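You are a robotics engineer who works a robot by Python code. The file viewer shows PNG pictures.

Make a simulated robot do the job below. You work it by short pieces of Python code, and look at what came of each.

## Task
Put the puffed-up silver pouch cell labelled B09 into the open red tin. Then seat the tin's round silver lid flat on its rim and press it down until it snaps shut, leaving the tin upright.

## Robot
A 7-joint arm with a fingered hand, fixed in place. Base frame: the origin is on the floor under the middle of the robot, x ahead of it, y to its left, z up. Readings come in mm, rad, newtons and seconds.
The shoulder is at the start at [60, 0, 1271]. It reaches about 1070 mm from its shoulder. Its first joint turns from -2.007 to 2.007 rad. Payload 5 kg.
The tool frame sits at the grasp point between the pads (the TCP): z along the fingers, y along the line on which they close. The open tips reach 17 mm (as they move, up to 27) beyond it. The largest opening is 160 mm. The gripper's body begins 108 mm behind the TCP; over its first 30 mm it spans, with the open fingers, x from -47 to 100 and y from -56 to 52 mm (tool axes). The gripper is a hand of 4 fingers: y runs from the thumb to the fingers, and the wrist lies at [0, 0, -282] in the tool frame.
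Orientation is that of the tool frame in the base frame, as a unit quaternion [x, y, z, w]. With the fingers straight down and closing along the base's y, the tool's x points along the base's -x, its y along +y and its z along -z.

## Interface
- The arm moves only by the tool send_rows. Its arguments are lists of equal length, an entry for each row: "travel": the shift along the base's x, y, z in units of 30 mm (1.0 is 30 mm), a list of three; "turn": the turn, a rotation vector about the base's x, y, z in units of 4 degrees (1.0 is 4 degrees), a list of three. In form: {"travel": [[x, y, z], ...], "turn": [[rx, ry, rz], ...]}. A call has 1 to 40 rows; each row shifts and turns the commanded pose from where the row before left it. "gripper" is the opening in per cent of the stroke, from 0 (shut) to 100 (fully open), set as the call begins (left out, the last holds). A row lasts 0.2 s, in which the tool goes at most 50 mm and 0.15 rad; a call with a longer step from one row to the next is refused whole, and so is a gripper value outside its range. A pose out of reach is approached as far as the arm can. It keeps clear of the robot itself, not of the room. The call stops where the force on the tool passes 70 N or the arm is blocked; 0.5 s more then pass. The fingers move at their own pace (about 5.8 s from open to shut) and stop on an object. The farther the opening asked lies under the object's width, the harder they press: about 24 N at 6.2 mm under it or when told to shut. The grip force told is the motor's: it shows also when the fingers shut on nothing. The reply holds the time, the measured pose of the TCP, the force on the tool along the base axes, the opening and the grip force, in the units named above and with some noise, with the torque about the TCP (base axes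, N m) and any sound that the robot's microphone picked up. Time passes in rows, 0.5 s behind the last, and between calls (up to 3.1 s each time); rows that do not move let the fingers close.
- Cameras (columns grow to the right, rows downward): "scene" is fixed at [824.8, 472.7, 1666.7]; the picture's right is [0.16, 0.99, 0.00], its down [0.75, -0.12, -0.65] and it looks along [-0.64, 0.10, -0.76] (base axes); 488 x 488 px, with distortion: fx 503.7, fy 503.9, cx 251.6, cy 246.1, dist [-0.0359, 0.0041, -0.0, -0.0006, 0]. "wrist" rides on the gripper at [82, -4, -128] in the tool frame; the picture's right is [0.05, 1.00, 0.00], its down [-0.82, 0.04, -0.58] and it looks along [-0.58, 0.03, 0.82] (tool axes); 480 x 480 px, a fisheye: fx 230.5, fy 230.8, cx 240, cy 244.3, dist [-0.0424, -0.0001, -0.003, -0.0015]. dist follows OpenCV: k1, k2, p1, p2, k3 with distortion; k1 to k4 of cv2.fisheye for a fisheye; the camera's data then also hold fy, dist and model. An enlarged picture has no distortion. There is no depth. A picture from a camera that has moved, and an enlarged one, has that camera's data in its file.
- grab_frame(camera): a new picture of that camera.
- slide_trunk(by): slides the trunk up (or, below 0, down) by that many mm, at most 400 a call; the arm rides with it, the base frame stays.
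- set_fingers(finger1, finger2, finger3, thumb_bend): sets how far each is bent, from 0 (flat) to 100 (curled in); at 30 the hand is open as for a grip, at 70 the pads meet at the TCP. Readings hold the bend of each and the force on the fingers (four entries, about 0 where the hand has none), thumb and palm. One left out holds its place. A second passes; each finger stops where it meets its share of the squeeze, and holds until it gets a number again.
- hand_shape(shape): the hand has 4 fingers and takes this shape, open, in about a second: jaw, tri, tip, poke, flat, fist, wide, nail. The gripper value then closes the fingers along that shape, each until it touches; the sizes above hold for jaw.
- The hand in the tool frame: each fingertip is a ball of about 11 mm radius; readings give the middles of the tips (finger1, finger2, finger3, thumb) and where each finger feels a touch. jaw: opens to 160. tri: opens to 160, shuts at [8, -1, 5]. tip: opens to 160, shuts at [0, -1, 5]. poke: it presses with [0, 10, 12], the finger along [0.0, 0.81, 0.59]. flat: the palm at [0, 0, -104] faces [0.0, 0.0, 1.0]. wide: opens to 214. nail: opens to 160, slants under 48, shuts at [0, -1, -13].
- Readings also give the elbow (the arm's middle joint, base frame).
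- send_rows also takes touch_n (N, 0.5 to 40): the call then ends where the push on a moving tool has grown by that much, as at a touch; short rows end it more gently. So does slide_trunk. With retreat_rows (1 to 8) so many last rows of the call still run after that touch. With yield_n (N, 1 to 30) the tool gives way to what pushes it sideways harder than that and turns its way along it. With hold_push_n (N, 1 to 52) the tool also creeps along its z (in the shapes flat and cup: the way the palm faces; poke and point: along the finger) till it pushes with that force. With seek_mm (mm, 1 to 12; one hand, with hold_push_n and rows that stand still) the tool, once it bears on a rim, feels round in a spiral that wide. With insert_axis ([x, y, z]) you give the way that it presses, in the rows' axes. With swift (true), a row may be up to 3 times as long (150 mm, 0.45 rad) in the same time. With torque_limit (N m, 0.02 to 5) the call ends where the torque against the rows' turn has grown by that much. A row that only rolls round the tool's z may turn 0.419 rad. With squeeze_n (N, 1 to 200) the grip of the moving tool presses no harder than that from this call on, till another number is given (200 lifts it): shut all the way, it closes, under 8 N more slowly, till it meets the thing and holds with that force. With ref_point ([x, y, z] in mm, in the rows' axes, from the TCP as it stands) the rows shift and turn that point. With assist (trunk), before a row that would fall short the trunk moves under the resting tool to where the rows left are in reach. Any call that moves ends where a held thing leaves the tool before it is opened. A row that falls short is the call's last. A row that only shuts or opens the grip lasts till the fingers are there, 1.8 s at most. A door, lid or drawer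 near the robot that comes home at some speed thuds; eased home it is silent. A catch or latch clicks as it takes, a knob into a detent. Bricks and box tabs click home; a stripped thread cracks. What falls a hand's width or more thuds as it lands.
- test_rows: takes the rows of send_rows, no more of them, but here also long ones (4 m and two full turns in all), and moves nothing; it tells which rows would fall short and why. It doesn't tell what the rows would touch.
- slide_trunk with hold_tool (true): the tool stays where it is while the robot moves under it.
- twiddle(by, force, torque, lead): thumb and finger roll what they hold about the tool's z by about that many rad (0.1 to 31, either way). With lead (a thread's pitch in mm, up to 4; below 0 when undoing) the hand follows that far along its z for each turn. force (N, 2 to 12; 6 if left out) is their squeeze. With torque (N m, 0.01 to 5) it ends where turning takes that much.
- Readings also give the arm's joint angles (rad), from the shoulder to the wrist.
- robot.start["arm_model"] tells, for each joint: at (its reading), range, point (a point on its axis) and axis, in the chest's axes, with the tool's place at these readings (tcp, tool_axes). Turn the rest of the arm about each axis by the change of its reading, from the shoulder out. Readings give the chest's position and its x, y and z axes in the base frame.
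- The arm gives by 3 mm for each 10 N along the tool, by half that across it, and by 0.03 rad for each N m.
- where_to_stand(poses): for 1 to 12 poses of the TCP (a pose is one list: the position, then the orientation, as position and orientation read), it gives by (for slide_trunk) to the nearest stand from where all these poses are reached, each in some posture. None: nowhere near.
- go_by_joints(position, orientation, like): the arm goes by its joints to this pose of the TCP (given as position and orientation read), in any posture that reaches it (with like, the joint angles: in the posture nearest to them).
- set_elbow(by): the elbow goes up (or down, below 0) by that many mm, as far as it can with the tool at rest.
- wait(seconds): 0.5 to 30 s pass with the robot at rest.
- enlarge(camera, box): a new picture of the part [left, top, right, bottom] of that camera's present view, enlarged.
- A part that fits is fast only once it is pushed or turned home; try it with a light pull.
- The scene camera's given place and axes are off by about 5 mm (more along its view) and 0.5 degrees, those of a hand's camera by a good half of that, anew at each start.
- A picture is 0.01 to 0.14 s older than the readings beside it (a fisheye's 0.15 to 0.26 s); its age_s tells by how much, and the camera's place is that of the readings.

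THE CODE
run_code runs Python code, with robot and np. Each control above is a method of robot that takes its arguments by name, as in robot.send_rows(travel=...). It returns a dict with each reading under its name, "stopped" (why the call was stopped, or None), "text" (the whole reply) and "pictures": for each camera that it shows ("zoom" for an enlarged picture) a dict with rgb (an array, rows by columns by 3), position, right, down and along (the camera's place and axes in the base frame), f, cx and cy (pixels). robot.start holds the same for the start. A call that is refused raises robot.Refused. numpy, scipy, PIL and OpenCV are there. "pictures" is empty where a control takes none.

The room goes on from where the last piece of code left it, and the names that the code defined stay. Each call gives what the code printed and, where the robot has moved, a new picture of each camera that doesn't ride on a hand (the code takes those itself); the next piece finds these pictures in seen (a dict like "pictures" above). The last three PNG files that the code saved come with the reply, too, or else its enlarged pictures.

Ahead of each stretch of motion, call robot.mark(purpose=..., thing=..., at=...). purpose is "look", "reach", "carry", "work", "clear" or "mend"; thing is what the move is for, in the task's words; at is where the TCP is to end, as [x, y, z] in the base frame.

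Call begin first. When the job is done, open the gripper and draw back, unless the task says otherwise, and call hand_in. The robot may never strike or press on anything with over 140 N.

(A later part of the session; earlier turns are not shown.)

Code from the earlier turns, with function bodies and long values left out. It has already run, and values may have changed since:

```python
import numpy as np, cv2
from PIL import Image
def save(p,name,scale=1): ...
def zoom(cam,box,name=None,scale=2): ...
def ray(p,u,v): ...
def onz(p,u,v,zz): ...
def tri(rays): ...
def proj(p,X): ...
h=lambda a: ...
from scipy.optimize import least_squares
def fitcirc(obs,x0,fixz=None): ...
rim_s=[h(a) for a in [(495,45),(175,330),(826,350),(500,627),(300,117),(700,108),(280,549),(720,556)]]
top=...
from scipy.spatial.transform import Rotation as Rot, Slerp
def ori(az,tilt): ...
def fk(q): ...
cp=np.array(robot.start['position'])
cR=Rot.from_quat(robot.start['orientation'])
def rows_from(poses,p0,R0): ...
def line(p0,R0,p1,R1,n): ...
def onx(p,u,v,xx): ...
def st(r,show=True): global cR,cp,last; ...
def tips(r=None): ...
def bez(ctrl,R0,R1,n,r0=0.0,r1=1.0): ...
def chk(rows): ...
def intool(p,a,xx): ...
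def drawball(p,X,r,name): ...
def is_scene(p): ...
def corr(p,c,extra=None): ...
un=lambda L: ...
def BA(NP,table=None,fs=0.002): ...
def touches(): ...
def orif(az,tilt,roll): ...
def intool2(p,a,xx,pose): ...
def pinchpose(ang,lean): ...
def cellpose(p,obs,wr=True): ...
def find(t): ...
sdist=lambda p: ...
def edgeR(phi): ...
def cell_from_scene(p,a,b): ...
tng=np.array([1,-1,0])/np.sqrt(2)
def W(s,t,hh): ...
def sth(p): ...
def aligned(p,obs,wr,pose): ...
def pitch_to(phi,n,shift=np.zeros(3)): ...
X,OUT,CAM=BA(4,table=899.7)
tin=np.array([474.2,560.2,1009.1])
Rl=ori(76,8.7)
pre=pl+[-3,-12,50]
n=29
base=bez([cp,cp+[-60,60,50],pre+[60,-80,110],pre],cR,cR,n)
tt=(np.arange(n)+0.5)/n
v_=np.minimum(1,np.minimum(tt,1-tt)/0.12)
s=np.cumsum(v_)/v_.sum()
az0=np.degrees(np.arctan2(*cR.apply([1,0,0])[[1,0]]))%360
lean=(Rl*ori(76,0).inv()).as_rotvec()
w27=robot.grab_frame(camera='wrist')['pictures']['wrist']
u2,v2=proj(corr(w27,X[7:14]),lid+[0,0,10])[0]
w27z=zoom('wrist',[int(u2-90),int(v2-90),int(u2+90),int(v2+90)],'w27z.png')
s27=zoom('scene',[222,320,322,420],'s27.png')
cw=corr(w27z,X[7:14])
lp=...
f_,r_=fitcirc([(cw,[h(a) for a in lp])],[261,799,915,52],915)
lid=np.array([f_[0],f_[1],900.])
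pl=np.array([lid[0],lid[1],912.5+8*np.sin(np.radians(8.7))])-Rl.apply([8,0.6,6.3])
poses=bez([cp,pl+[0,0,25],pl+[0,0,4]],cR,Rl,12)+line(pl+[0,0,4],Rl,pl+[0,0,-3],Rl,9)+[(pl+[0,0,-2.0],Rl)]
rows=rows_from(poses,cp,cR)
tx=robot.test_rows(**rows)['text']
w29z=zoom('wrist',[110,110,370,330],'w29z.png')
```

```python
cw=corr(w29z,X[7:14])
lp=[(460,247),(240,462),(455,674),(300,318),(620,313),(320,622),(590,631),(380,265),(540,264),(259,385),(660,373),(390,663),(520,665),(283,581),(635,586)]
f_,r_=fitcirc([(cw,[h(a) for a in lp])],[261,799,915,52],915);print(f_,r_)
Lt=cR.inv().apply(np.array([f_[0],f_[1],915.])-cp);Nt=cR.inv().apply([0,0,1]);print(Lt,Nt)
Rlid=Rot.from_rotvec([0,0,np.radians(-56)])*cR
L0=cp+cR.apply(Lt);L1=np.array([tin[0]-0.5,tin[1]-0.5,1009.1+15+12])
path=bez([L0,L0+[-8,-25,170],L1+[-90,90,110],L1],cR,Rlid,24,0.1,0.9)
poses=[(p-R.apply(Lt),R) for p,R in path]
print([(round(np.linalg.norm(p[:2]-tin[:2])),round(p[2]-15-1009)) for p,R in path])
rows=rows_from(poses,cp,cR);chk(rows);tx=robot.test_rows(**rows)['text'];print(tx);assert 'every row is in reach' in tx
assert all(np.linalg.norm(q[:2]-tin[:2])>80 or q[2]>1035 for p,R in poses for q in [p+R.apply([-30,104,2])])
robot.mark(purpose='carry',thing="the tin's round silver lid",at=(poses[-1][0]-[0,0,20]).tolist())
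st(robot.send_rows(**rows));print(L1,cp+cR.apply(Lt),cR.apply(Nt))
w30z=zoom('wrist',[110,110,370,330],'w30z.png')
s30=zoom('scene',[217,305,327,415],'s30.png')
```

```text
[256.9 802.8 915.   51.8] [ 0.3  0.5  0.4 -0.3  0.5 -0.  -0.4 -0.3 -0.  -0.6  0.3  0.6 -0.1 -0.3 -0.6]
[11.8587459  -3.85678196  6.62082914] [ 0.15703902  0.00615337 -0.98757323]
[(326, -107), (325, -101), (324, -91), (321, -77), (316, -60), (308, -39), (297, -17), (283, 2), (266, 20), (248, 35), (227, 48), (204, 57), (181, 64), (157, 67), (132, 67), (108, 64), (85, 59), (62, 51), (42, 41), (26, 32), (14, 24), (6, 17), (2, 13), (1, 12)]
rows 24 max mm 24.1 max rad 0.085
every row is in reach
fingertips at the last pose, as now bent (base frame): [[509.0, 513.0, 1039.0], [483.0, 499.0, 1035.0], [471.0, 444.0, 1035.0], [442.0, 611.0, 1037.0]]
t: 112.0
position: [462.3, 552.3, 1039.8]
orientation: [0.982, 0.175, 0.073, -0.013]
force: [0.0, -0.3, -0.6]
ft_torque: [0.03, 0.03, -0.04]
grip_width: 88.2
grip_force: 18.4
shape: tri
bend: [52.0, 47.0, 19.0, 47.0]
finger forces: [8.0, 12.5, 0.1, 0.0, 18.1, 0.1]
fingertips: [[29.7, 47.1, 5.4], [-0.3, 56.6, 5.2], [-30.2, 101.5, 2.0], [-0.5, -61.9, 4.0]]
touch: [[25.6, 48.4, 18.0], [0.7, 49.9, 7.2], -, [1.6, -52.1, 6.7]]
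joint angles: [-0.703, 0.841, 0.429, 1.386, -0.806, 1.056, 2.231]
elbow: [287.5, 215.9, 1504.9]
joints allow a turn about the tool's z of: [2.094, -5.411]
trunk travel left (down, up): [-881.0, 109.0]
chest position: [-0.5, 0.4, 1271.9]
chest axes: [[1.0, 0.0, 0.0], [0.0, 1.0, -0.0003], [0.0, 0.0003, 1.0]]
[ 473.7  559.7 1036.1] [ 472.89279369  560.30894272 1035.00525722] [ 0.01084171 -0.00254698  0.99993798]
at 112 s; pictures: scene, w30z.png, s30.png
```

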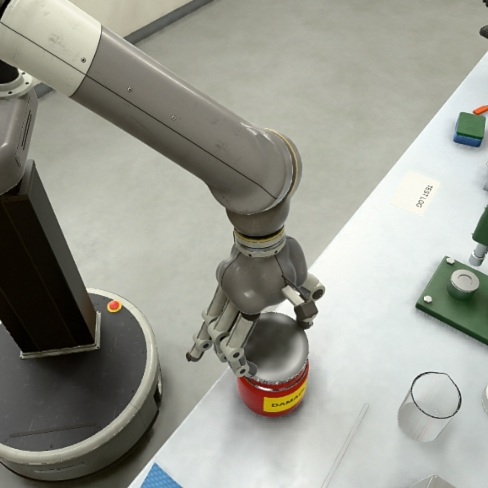

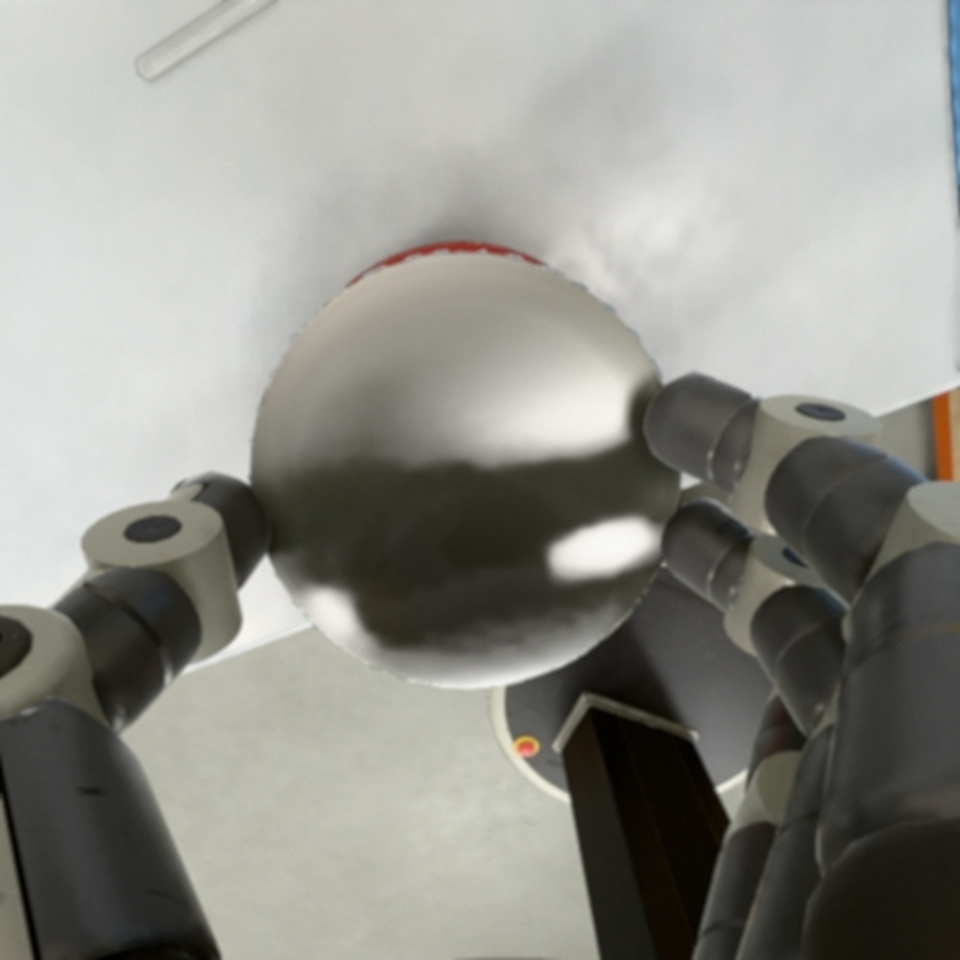

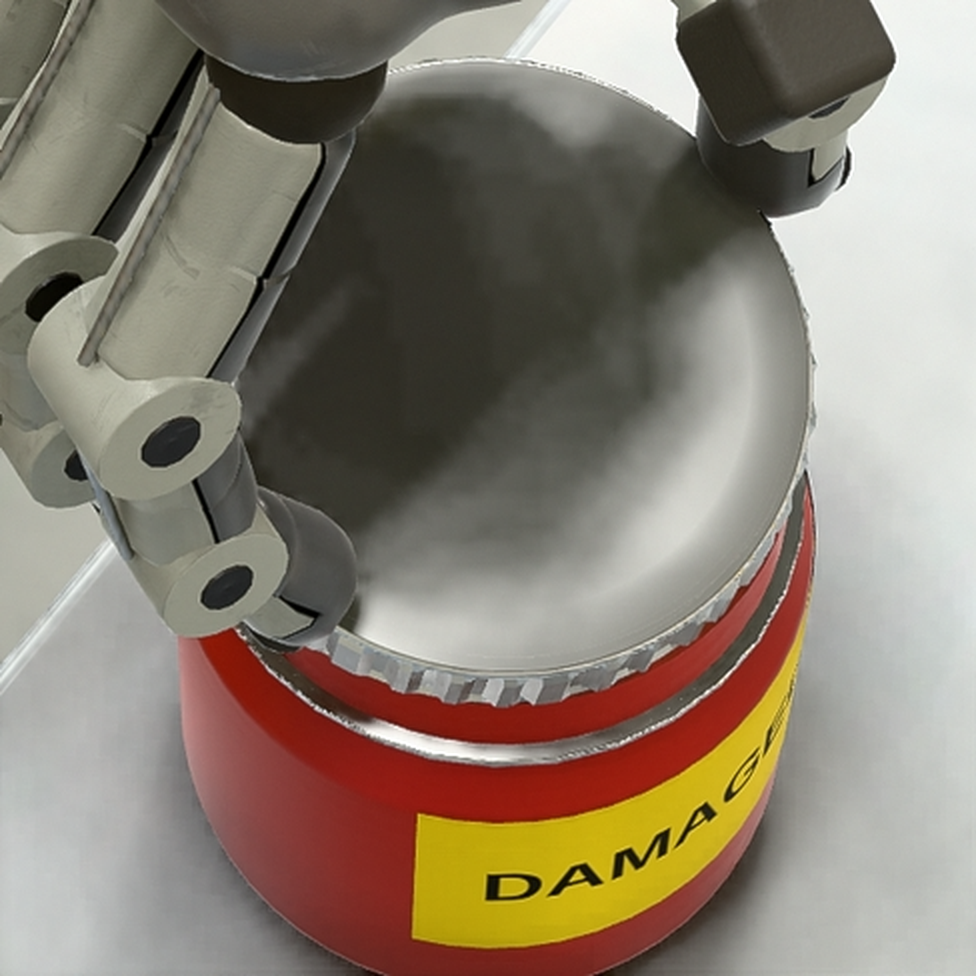

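```python
def fit3d(obs,x0,R0=51.8):
    def res(x):
        n=np.array([x[3],x[4],1.]);n/=np.linalg.norm(n);r=[]
        for p,pts in obs:
            for a in pts:
                o,d=ray(p,*h(a));P=o+d*((x[:3]-o)@n)/(d@n);r.append(np.linalg.norm(P-x[:3])-R0)
        return np.array(r)
    s=least_squares(res,x0,x_scale=[1,1,1,.02,.02],loss='soft_l1',f_scale=0.4);r=res(s.x)
    sd=np.sqrt(np.diag(np.linalg.pinv(s.jac.T@s.jac)))*max(r.std(),0.1)
    print('centre',s.x[:3].round(1),'tilt deg',np.degrees(np.arctan(s.x[3:])).round(1),'rms',r.std().round(2),'sd',sd[:3].round(1),np.degrees(sd[3:]).round(1));return s.x
cw=corr(w30z,X[7:14]);cs=corr(s30,X[:7])
pw=[(462,252),(250,475),(460,689),(300,338),(620,320),(310,626),(600,636),(380,272),(540,268),(265,400),(655,370),(380,675),(540,675),(275,572),(650,583),(680,490)]
ps=[(490,62),(400,72),(600,79),(690,133),(770,222),(800,295),(808,370),(798,465),(760,540),(700,607),(620,654),(510,674),(420,664),(350,637)]
x0=[473,560,1035,0.1,0]
fit3d([(cw,pw)],x0);fit3d([(cs,ps)],x0);xl=fit3d([(cw,pw),(cs,ps)],x0)
def circpts(x,R0,n=72,dz=0):
    nn=np.array([x[3],x[4],1.]);nn/=np.linalg.norm(nn);a=np.cross([0,1,0],nn);a/=np.linalg.norm(a);b=np.cross(nn,a);th=np.linspace(0,2*np.pi,n,endpoint=False)
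    return x[:3]+dz*nn+R0*(np.outer(np.cos(th),a)+np.outer(np.sin(th),b))
def overlay(p,sets,name):
    im=cv2.resize(np.asarray(p['rgb']).astype(np.uint8),None,fx=2,fy=2,interpolation=cv2.INTER_LANCZOS4)
    for P,col in sets:
        for uu,vv in proj(p,P)*2+0.5: cv2.circle(im,(int(round(uu)),int(round(vv))),1,col,-1)
    Image.fromarray(im).save(name)
w30b=corr(zoom('wrist',[150,115,330,295]),X[7:14]);s30b=corr(zoom('scene',[230,305,320,395]),X[:7])
overlay(w30b,[(circpts(xl,51.8),(0,255,0))],'a.png');overlay(s30b,[(circpts(xl,51.8),(0,255,0)),(circpts(xl,52.6,dz=-14.8),(0,0,255)),(circpts(np.r_[OUT['rim'][:3],0,0],49.1),(255,255,0))],'b.png')
print(fitcirc([(CAM['zt'],rim_s)],[500,550,1000,45],1009.1))
```

```text
centre [ 472.5  557.2 1034.5] tilt deg [12.7 -3.3] rms 0.35 sd [0.6 0.5 0.6] [2.  1.9]
centre [ 469.7  559.1 1025.7] tilt deg [12.4 -0.8] rms 0.19 sd [1.9 0.7 3.7] [1.3 0.7]
centre [ 472.8  558.1 1032.7] tilt deg [13.8  1.2] rms 0.72 sd [0.3 0.4 0.7] [1.2 1.8]
(array([ 473.9,  559.9, 1009.1,   49.1]), array([ 0.5,  0.5, -0.2, -0.3, -1.5,  0.7,  0.6, -0.4]))
at 112 s; pictures: a.png, b.png
```

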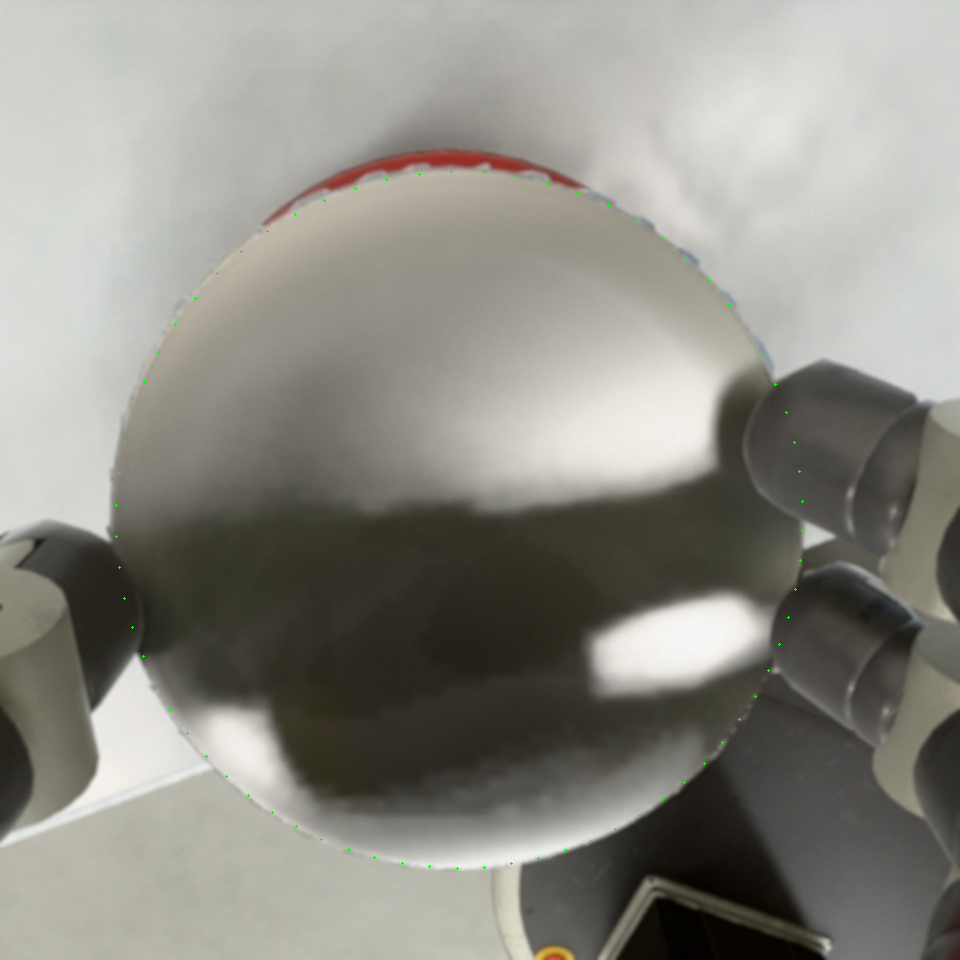

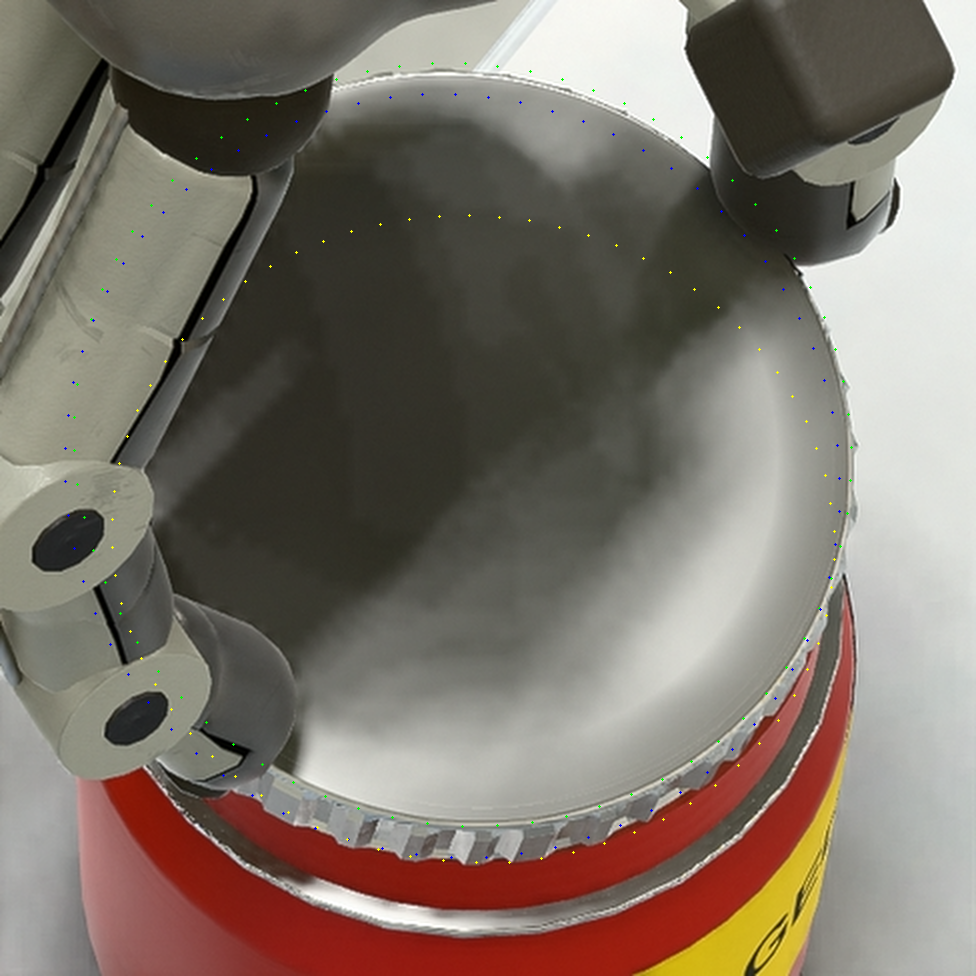

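```python
def level_rows(c,n,target,nrows):
    n=np.array(n,float);n/=np.linalg.norm(n);ax=np.cross(n,[0,0,1]);dR=Rot.from_rotvec(ax/np.linalg.norm(ax)*np.arcsin(np.linalg.norm(ax)))
    Lt_=cR.inv().apply(c-cp)
    return [(p-R.apply(Lt_),R) for p,R in bez([c,np.array(target,float)],cR,dR*cR,nrows)],Lt_
poses,Lt=level_rows(np.array([472.8,558.1,1033.5]),[np.tan(np.radians(12.6)),np.tan(np.radians(-1.0)),1],[473.9,559.9,1033.6],7)
rows=rows_from(poses,cp,cR);tx=robot.test_rows(**rows)['text'];assert 'every row is in reach' in tx
st(robot.send_rows(**rows));print(cp+cR.apply(Lt),touches())
w31=zoom('wrist',[150,115,330,295],'a.png');s31=zoom('scene',[230,305,320,395],'b.png');s31t=zoom('scene',[222,320,322,420],'c.png')
```

```text
t: 113.9
position: [464.3, 553.2, 1038.7]
orientation: [0.968, 0.175, 0.182, 0.016]
force: [-0.4, -0.5, -0.1]
ft_torque: [0.01, -0.02, 0.01]
grip_width: 88.2
grip_force: 17.8
shape: tri
bend: [52.0, 47.0, 19.0, 47.0]
finger forces: [8.1, 12.4, 0.1, 0.1, 18.1, 0.0]
fingertips: [[29.7, 47.1, 5.4], [-0.3, 56.6, 5.2], [-30.2, 101.5, 2.0], [-0.5, -61.9, 4.0]]
touch: [[24.2, 47.9, 18.3], [0.6, 50.0, 7.2], -, [1.2, -52.7, 5.1]]
joint angles: [-0.873, 0.784, 0.279, 1.503, -0.972, 0.923, 2.525]
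elbow: [245.2, 235.9, 1519.8]
joints allow a turn about the tool's z of: [1.92, -5.585]
trunk travel left (down, up): [-881.0, 109.0]
chest position: [-0.4, 0.5, 1271.9]
chest axes: [[1.0, 0.0, 0.0], [0.0, 1.0, -0.0003], [0.0, 0.0003, 1.0]]
[ 475.97127944  558.88138385 1034.81630152] [array([ 507.9,  517.2, 1034.5]), array([ 484. ,  506.7, 1036.9]), None, array([ 449.6,  603.2, 1029.4])]
at 114 s; pictures: scene, a.png, b.png, c.png
```

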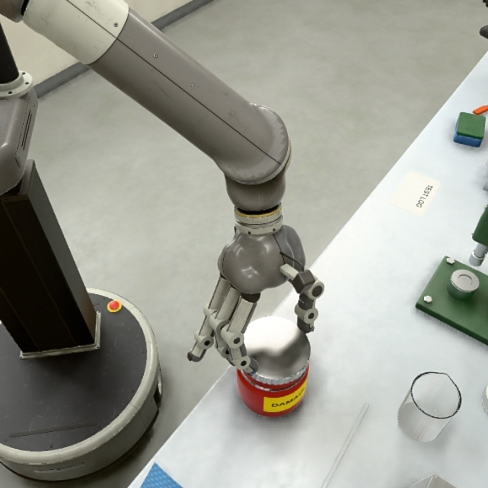

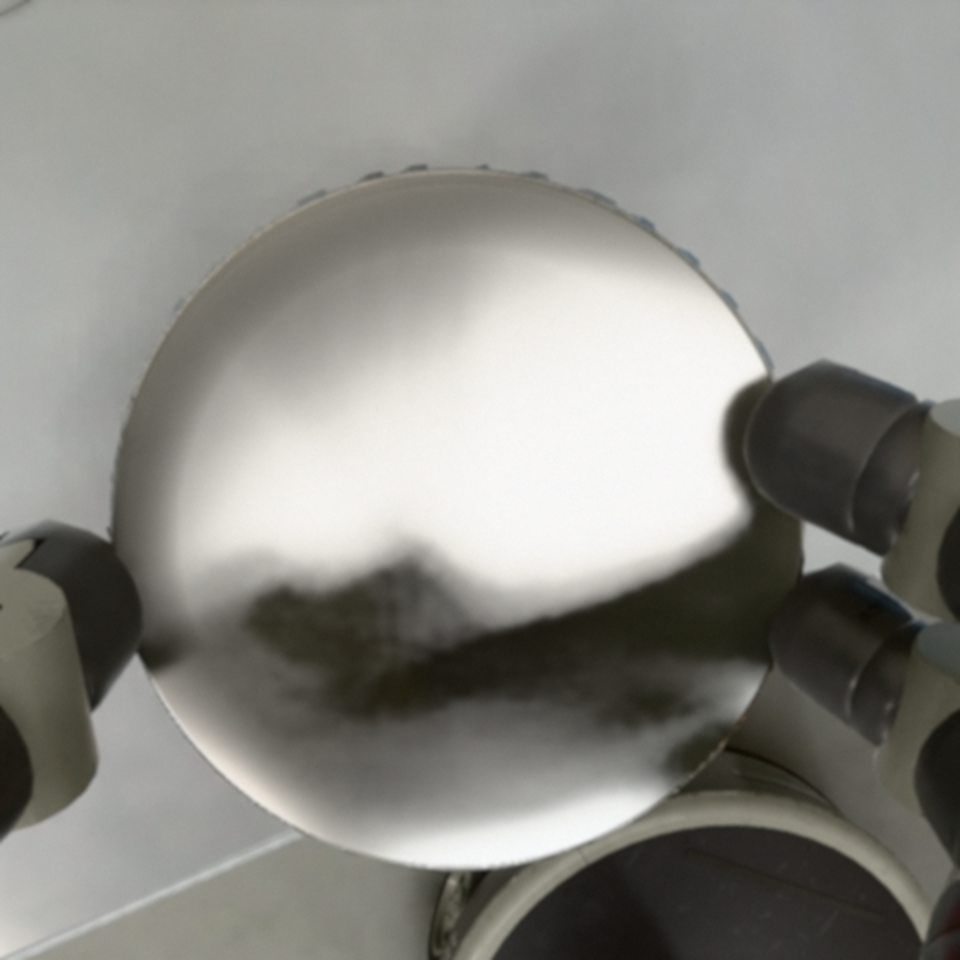

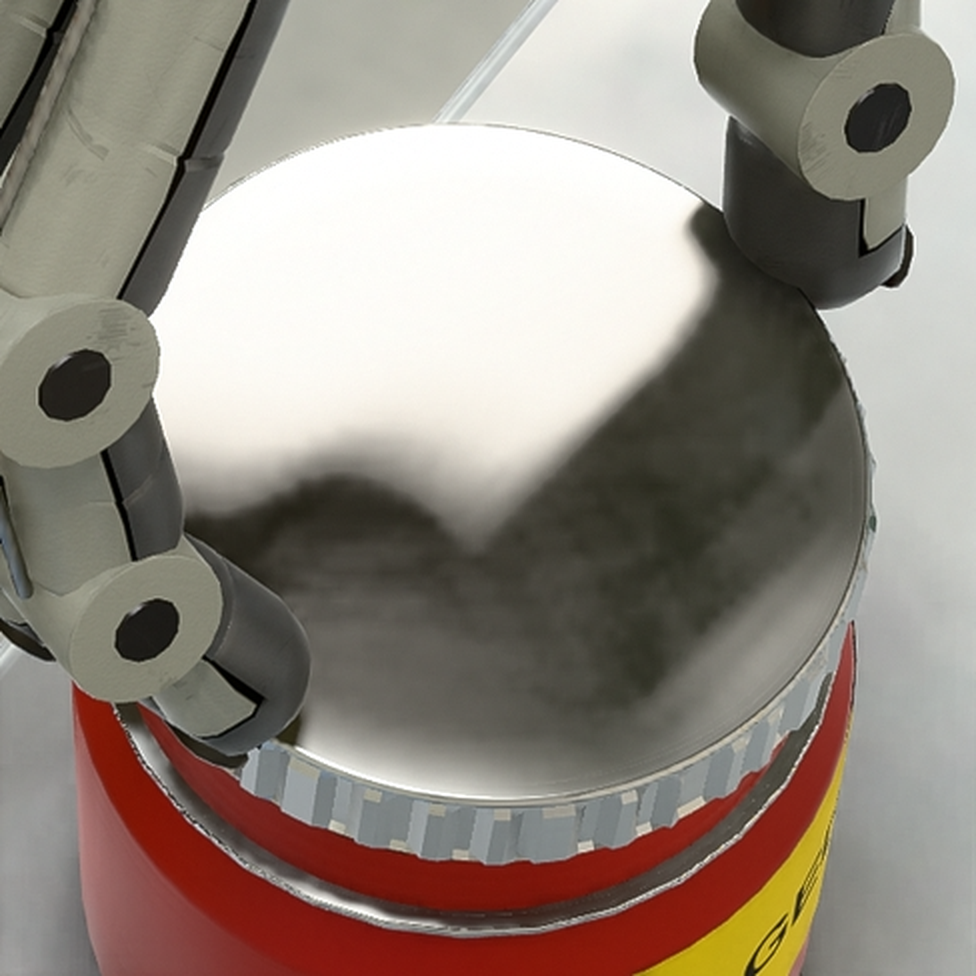

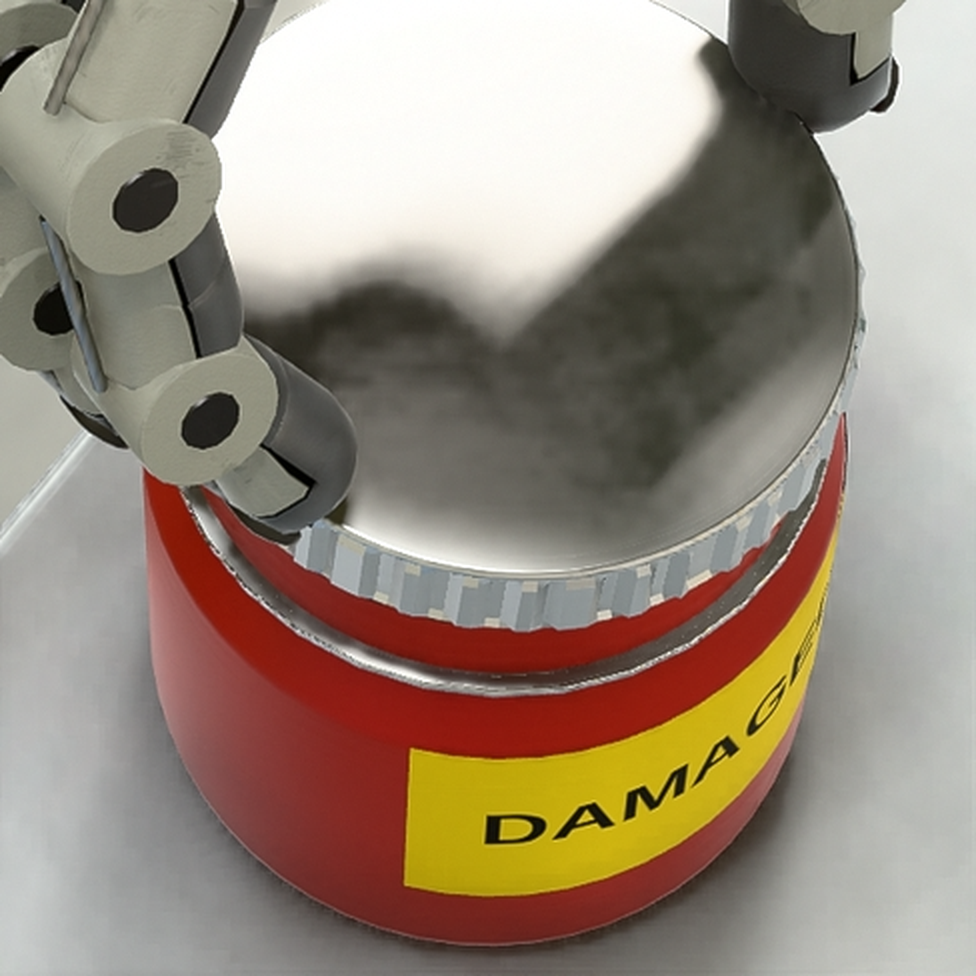

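```python
cw=corr(w31,X[7:14]);cs=corr(s31,X[:7])
pw=[(450,168),(110,515),(455,868),(803,545),(240,249),(160,342),(128,415),(585,193),(675,246),(748,329),(152,675),(200,750),(300,833),(380,860),(560,852),(640,817),(725,745),(768,670),(345,186)]
ps=[(450,124),(350,137),(260,172),(210,205),(550,133),(640,163),(710,203),(830,335),(858,405),(868,490),(852,585),(805,672),(740,736),(660,780),(570,802),(490,804),(400,790),(310,757)]
x0=[475,559,1035,0,0]
xa=fit3d([(cw,pw)],x0);xb=fit3d([(cs,ps)],x0);xl=fit3d([(cw,pw),(cs,ps)],x0)
print('ref lid on table, scene');xr=fit3d([(CAM['zl'],un(top))],[261,799,915,0,0])
def unwrap(p,x,R0,n=960,dr=4,m=120):
    rs=np.linspace(R0+dr,R0-dr,m);UV=np.array([proj(p,circpts(x,r,n)) for r in rs]).astype(np.float32)
    im=cv2.remap(np.asarray(p['rgb']).astype(np.uint8),UV[...,0],UV[...,1],cv2.INTER_CUBIC)
    im[m//2,::3]=(0,255,0)
    for k in (-1,1): im[m//2+k*15,::12]=(0,0,255)
    im[-2:]=0
    return im
Image.fromarray(np.vstack([unwrap(cw,xa,51.8),unwrap(cs,xb,51.8),unwrap(cw,xl,51.8),unwrap(cs,xl,51.8),unwrap(CAM['zl'],np.r_[OUT['lidtop'][:3],0,0],51.8),unwrap(CAM['zt'],np.r_[OUT['rim'][:3],0,0],49.1),unwrap(CAM['w24z'],np.r_[OUT['rim'][:3],0,0],49.1)])).save('a.png')
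```

```text
centre [ 475.9  560.5 1033.1] tilt deg [2.  4.5] rms 0.22 sd [0.9 0.7 0.4] [2.8 2.6]
centre [ 472.6  561.2 1027.2] tilt deg [-0.3  4.3] rms 0.12 sd [0.6 0.2 1.1] [0.2 0.2]
centre [ 475.3  560.3 1032.5] tilt deg [-0.8  4.7] rms 0.39 sd [0.1 0.2 0.2] [0.3 0.6]
ref lid on table, scene
centre [261.9 798.9 915.9] tilt deg [-0.1  0.2] rms 0.2 sd [1.5 0.9 2. ] [0.3 0.3]
at 114 s; pictures: a.png
```

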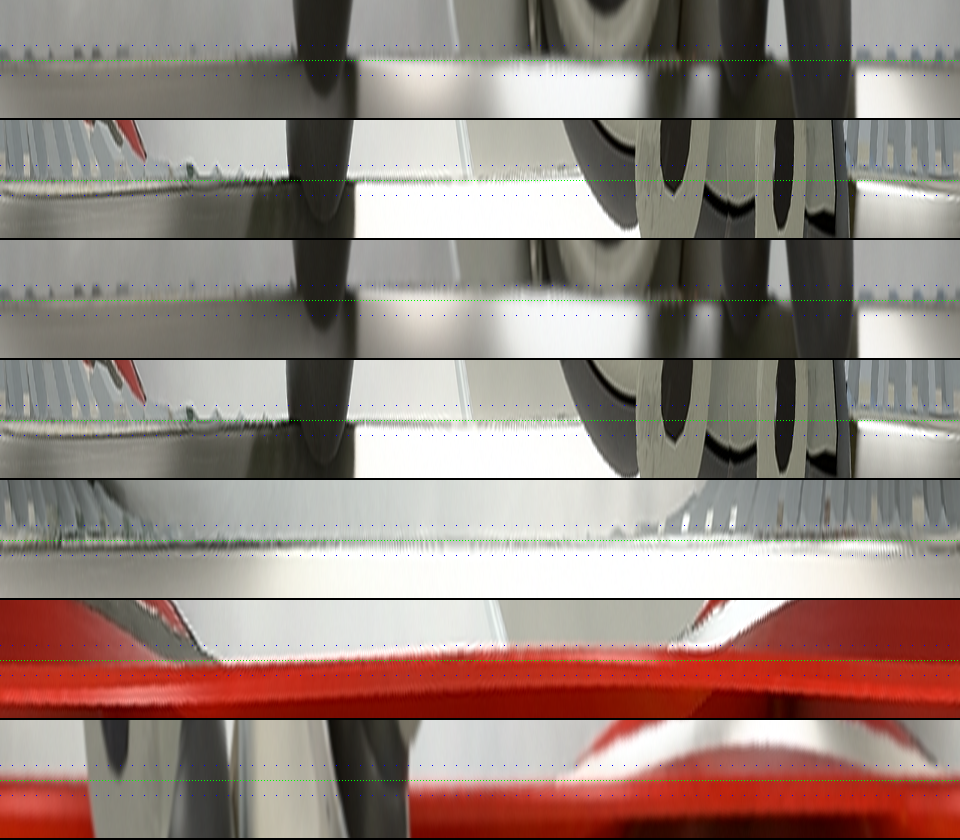

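```python
n_=np.array([np.tan(np.radians(-0.4)),np.tan(np.radians(4.3)),1]);n_/=np.linalg.norm(n_);Nt=cR.inv().apply(n_)
rimc=np.array([473.6,559.6,1009.1])
poses,Lt=level_rows(np.array([475.6,560.4,1033.0]),n_,rimc+[0,0,19.5],5)
rows=rows_from(poses,cp,cR);tx=robot.test_rows(**rows)['text'];assert 'every row is in reach' in tx
st(robot.send_rows(**rows,touch_n=4));print(cp+cR.apply(Lt),np.degrees(cR.apply(Nt)[:2]))
def lidx(): 
    n=cR.apply(Nt);return np.r_[cp+cR.apply(Lt),n[:2]/n[2]]
w32=corr(zoom('wrist',[150,115,330,295]),X[7:14]);s32=corr(zoom('scene',[230,305,320,395]),X[:7])
overlay(s32,[(circpts(lidx(),51.8),(0,255,0)),(circpts(np.r_[rimc,0,0],49.3),(255,255,0))],'b.png')
Image.fromarray(np.vstack([unwrap(w32,lidx(),51.8),unwrap(s32,lidx(),51.8)])).save('a.png')
```

```text
t: 115.1
position: [460.6, 552.6, 1034.4]
orientation: [0.968, 0.166, 0.185, -0.021]
force: [0.1, 0.0, 0.6]
ft_torque: [0.01, -0.02, 0.01]
grip_width: 88.2
grip_force: 18.1
shape: tri
bend: [52.0, 47.0, 19.0, 47.0]
finger forces: [8.0, 12.3, 0.0, 0.1, 18.1, 0.0]
fingertips: [[29.7, 47.1, 5.4], [-0.3, 56.6, 5.2], [-30.2, 101.5, 2.0], [-0.5, -61.9, 4.0]]
touch: [[25.1, 48.0, 18.0], [1.8, 49.5, 6.4], -, [2.2, -51.5, 6.2]]
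joint angles: [-0.843, 0.752, 0.286, 1.583, -0.956, 0.785, 2.616]
elbow: [246.0, 225.8, 1529.9]
joints allow a turn about the tool's z of: [1.92, -5.76]
trunk travel left (down, up): [-881.0, 109.0]
chest position: [-0.5, 0.5, 1271.9]
chest axes: [[1.0, 0.0, 0.0], [0.0, 1.0, -0.0003], [0.0, 0.0003, 1.0]]
[ 471.89109355  560.17120294 1029.18386229] [ 0.00170497 -0.0518409 ]
at 115 s; pictures: scene, b.png, a.png
```

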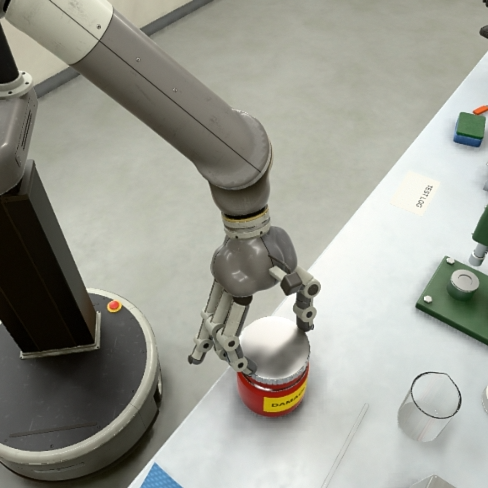

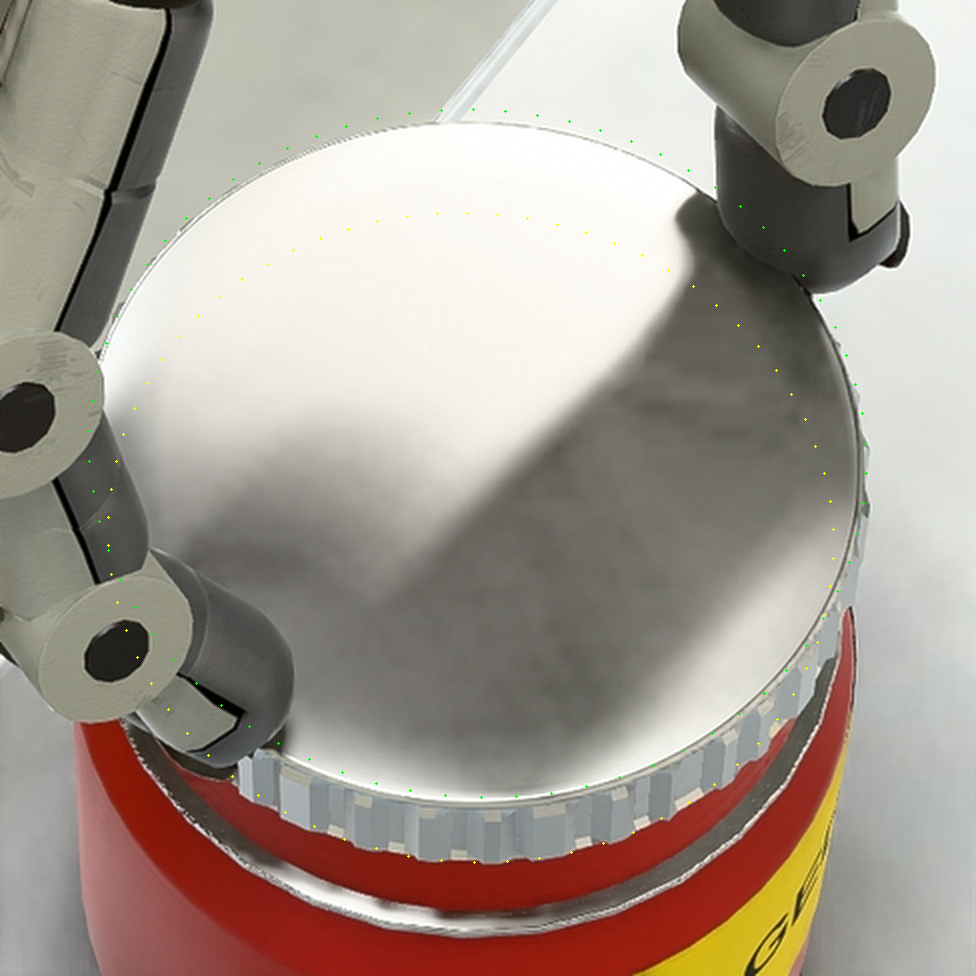

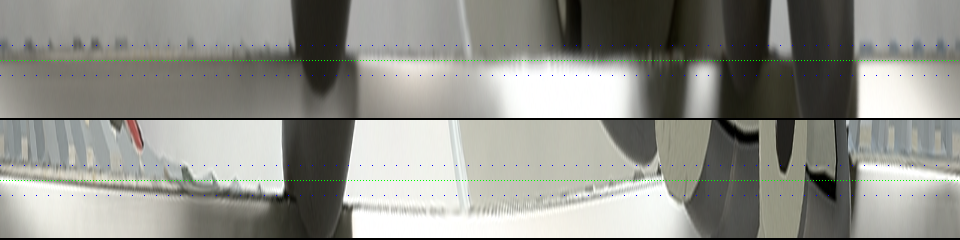

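```python
robot.mark(purpose='carry',thing="the tin's round silver lid",at=(cp-[0,0,17]).tolist())
tr=[[0.25/30,0,-1.2/30]]*2+[[0,0,-1.1/30]]*15
st(robot.send_rows(travel=tr,turn=[[0,0,0]]*len(tr),touch_n=4));print(cp+cR.apply(Lt),np.degrees(cR.apply(Nt)[:2]))
w33=corr(zoom('wrist',[150,115,330,295]),X[7:14]);s33=corr(zoom('scene',[230,312,320,402]),X[:7])
overlay(s33,[(circpts(lidx(),51.8),(0,255,0))],'b.png')
Image.fromarray(np.vstack([unwrap(w33,lidx(),51.8),unwrap(s33,lidx(),51.8)])).save('a.png')
```

```text
t: 119.3
position: [461.2, 552.9, 1017.2]
orientation: [0.968, 0.166, 0.185, -0.021]
force: [0.1, 0.4, 1.9]
ft_torque: [-0.07, 0.01, -0.02]
grip_width: 88.2
grip_force: 17.5
shape: tri
bend: [52.0, 47.0, 19.0, 47.0]
finger forces: [7.2, 12.6, 0.0, 0.0, 18.1, 0.1]
fingertips: [[29.8, 46.6, 6.9], [-0.3, 56.6, 5.2], [-30.2, 101.5, 2.0], [-0.1, -61.2, 3.9]]
touch: [[24.9, 47.8, 17.5], [0.7, 50.0, 6.6], -, [1.4, -52.4, 5.8]]
joint angles: [-0.853, 0.778, 0.269, 1.583, -0.963, 0.757, 2.644]
elbow: [249.3, 233.8, 1519.7]
joints allow a turn about the tool's z of: [1.92, -5.76]
trunk travel left (down, up): [-881.0, 109.0]
chest position: [-0.5, 0.3, 1271.9]
chest axes: [[1.0, 0.0, 0.0], [0.0, 1.0, -0.0002], [0.0, 0.0002, 1.0]]
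stopped in row 17: the force on the tool changed by as much as was asked; the commanded pose now lies on the row's line, as far along as the tool got
[ 472.49109355  560.47120294 1011.98386229] [ 0.00170497 -0.0518409 ]
at 119 s; pictures: scene, b.png, a.png
```

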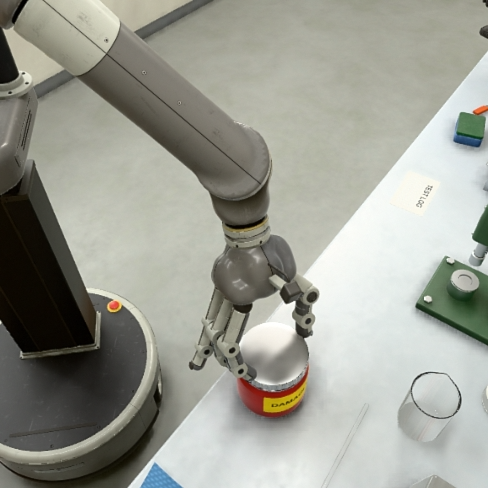

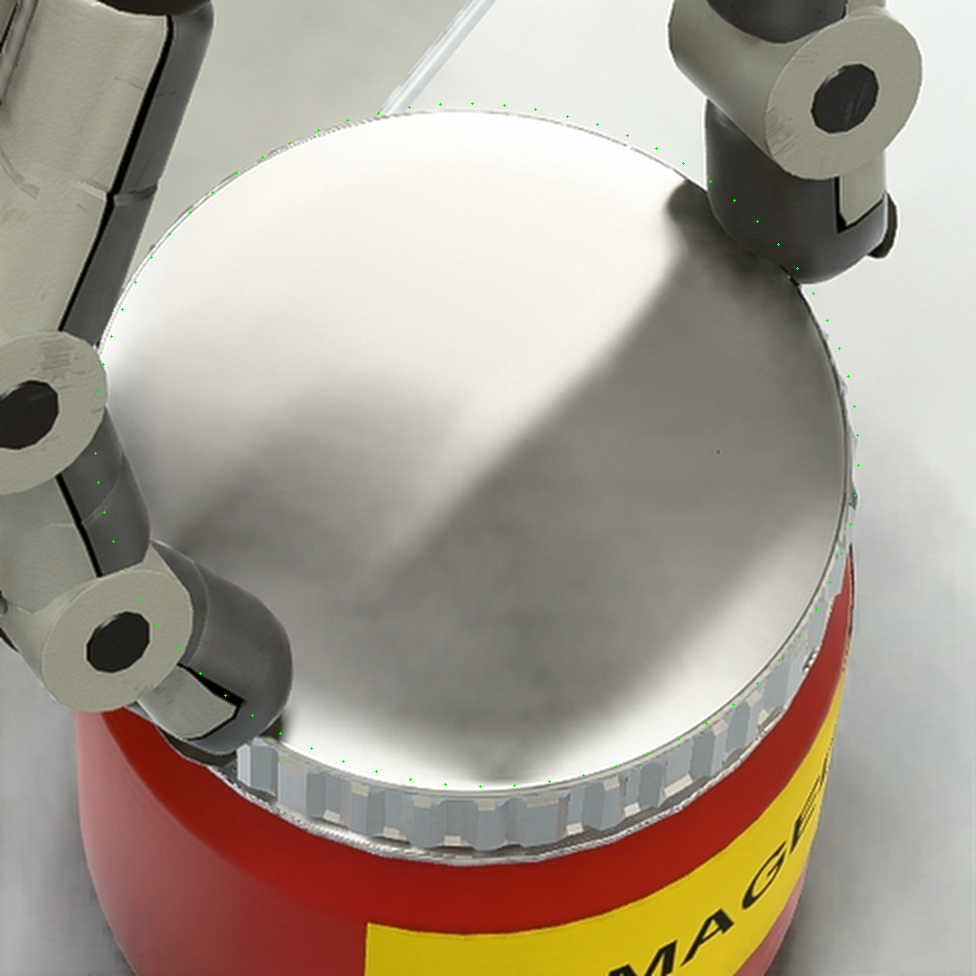

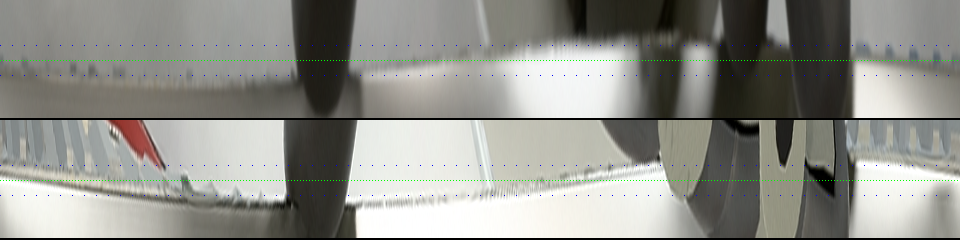

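```python
robot.mark(purpose='work',thing="the tin's round silver lid",at=(cp-[0,0,3]).tolist())
st(robot.send_rows(travel=[[0,0,0]]*8,turn=[[0,0,0]]*8,hold_push_n=24,insert_axis=[0,0,-1],squeeze_n=24));print(cp+cR.apply(Lt),np.degrees(cR.apply(Nt)[:2]),touches())
w34=corr(zoom('wrist',[150,115,330,295]),X[7:14]);s34=corr(zoom('scene',[230,312,320,402]),X[:7])
overlay(s34,[(circpts(np.r_[rimc+[0,0,2.5],0,0],51.8),(0,255,0))],'b.png')
```

```text
t: 121.2
position: [461.2, 552.8, 1013.9]
orientation: [0.967, 0.167, 0.194, -0.024]
force: [-0.5, -0.1, 23.4]
mean force: [-0.78, -0.4, 19.0]
ft_torque: [-0.1, -0.3, 0.0]
grip_width: 87.9
grip_force: 24.0
shape: tri
bend: [51.0, 47.0, 19.0, 47.0]
finger forces: [14.9, 16.1, 0.0, 0.0, 25.9, 0.0]
fingertips: [[30.0, 47.6, 6.3], [-0.3, 56.6, 5.2], [-30.2, 101.5, 2.0], [-0.1, -61.2, 3.9]]
touch: [[23.8, 48.5, 17.1], [0.5, 49.9, 7.5], -, [1.4, -51.9, 5.1]]
joint angles: [-0.873, 0.784, 0.251, 1.587, -0.979, 0.737, 2.676]
elbow: [245.5, 235.0, 1521.2]
joints allow a turn about the tool's z of: [1.92, -5.76]
trunk travel left (down, up): [-881.0, 109.0]
chest position: [-2.2, -0.9, 1271.5]
chest axes: [[1.0, 0.0, 0.0013], [0.0, 1.0, 0.0012], [-0.0013, -0.0012, 1.0]]
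heard: snap
[ 472.55394566  560.44824755 1008.9389288 ] [-0.96201543 -0.53833335] [array([ 504.3,  516.4, 1008.1]), array([ 480.9,  506.7, 1008.1]), None, array([ 447.1,  602.8, 1008.8])]
at 121 s; pictures: scene, b.png
```

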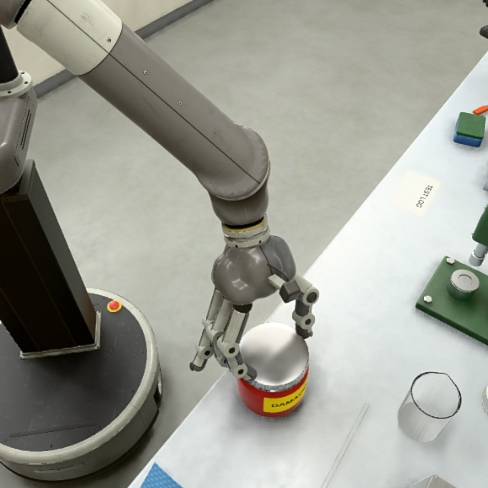

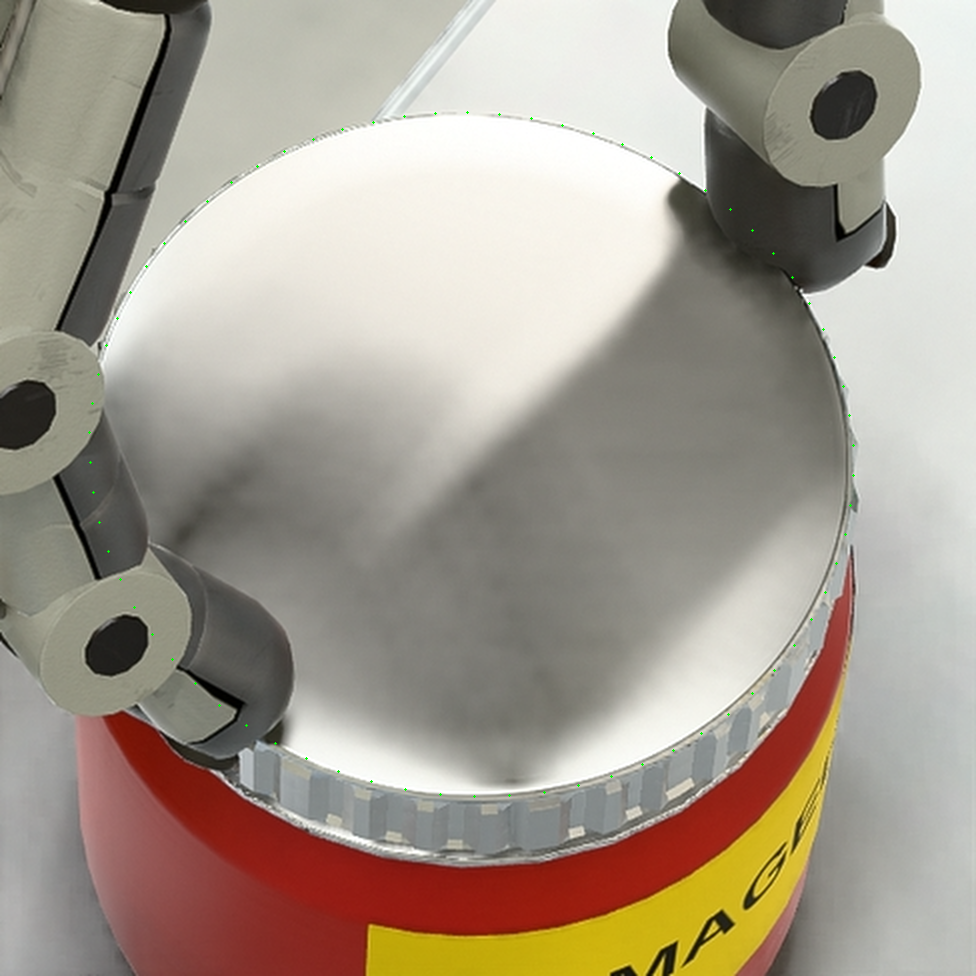

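```python
robot.mark(purpose='work',thing="the tin's round silver lid",at=[cp[0],cp[1],1019.5])
st(robot.send_rows(travel=[[0,0,2/30]]*5,turn=[[0,0,0]]*5),False);print(cp,last['force'])
dz=1019.5-cp[2]
if dz>1: st(robot.send_rows(travel=[[0,0,dz/60]]*2+[[0,0,0]]*4,turn=[[0,0,0]]*6))
else: st(robot.wait(seconds=0.8))
s35=zoom('scene',[222,320,322,420],'b.png')
a_=np.asarray(s27['rgb']).astype(np.float32);b_=np.asarray(s35['rgb']).astype(np.float32)
m=cv2.matchTemplate(b_[360:470,190:380],a_[385:440,225:345],cv2.TM_CCOEFF_NORMED);print('label shift px',np.array(np.unravel_index(m.argmax(),m.shape))-[25,35])
```

```text
[ 461.7  553.5 1014.7] [0.5, 0.3, 6.5]
t: 123.6
position: [462.9, 552.1, 1015.9]
orientation: [0.968, 0.167, 0.183, -0.022]
force: [-0.6, 0.4, -1.0]
mean force: [-0.01, -0.08, -1.56]
ft_torque: [-0.01, 0.02, 0.0]
grip_width: 88.0
grip_force: 24.7
shape: tri
bend: [51.0, 47.0, 19.0, 47.0]
finger forces: [12.0, 14.9, 0.0, 0.0, 24.2, 0.0]
fingertips: [[30.0, 47.6, 6.3], [-0.3, 56.6, 5.2], [-30.2, 101.5, 2.0], [-0.1, -61.2, 3.9]]
touch: [[24.4, 47.6, 17.8], [0.7, 50.5, 6.8], -, [1.7, -52.6, 4.7]]
joint angles: [-0.855, 0.78, 0.265, 1.58, -0.955, 0.757, 2.634]
elbow: [246.6, 233.0, 1520.9]
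joints allow a turn about the tool's z of: [1.92, -5.76]
trunk travel left (down, up): [-881.0, 109.0]
chest position: [0.4, 0.5, 1272.3]
chest axes: [[1.0, 0.0, -0.0002], [0.0, 1.0, -0.0004], [0.0002, 0.0004, 1.0]]
label shift px [ 5 -1]
at 124 s; pictures: scene, b.png
```

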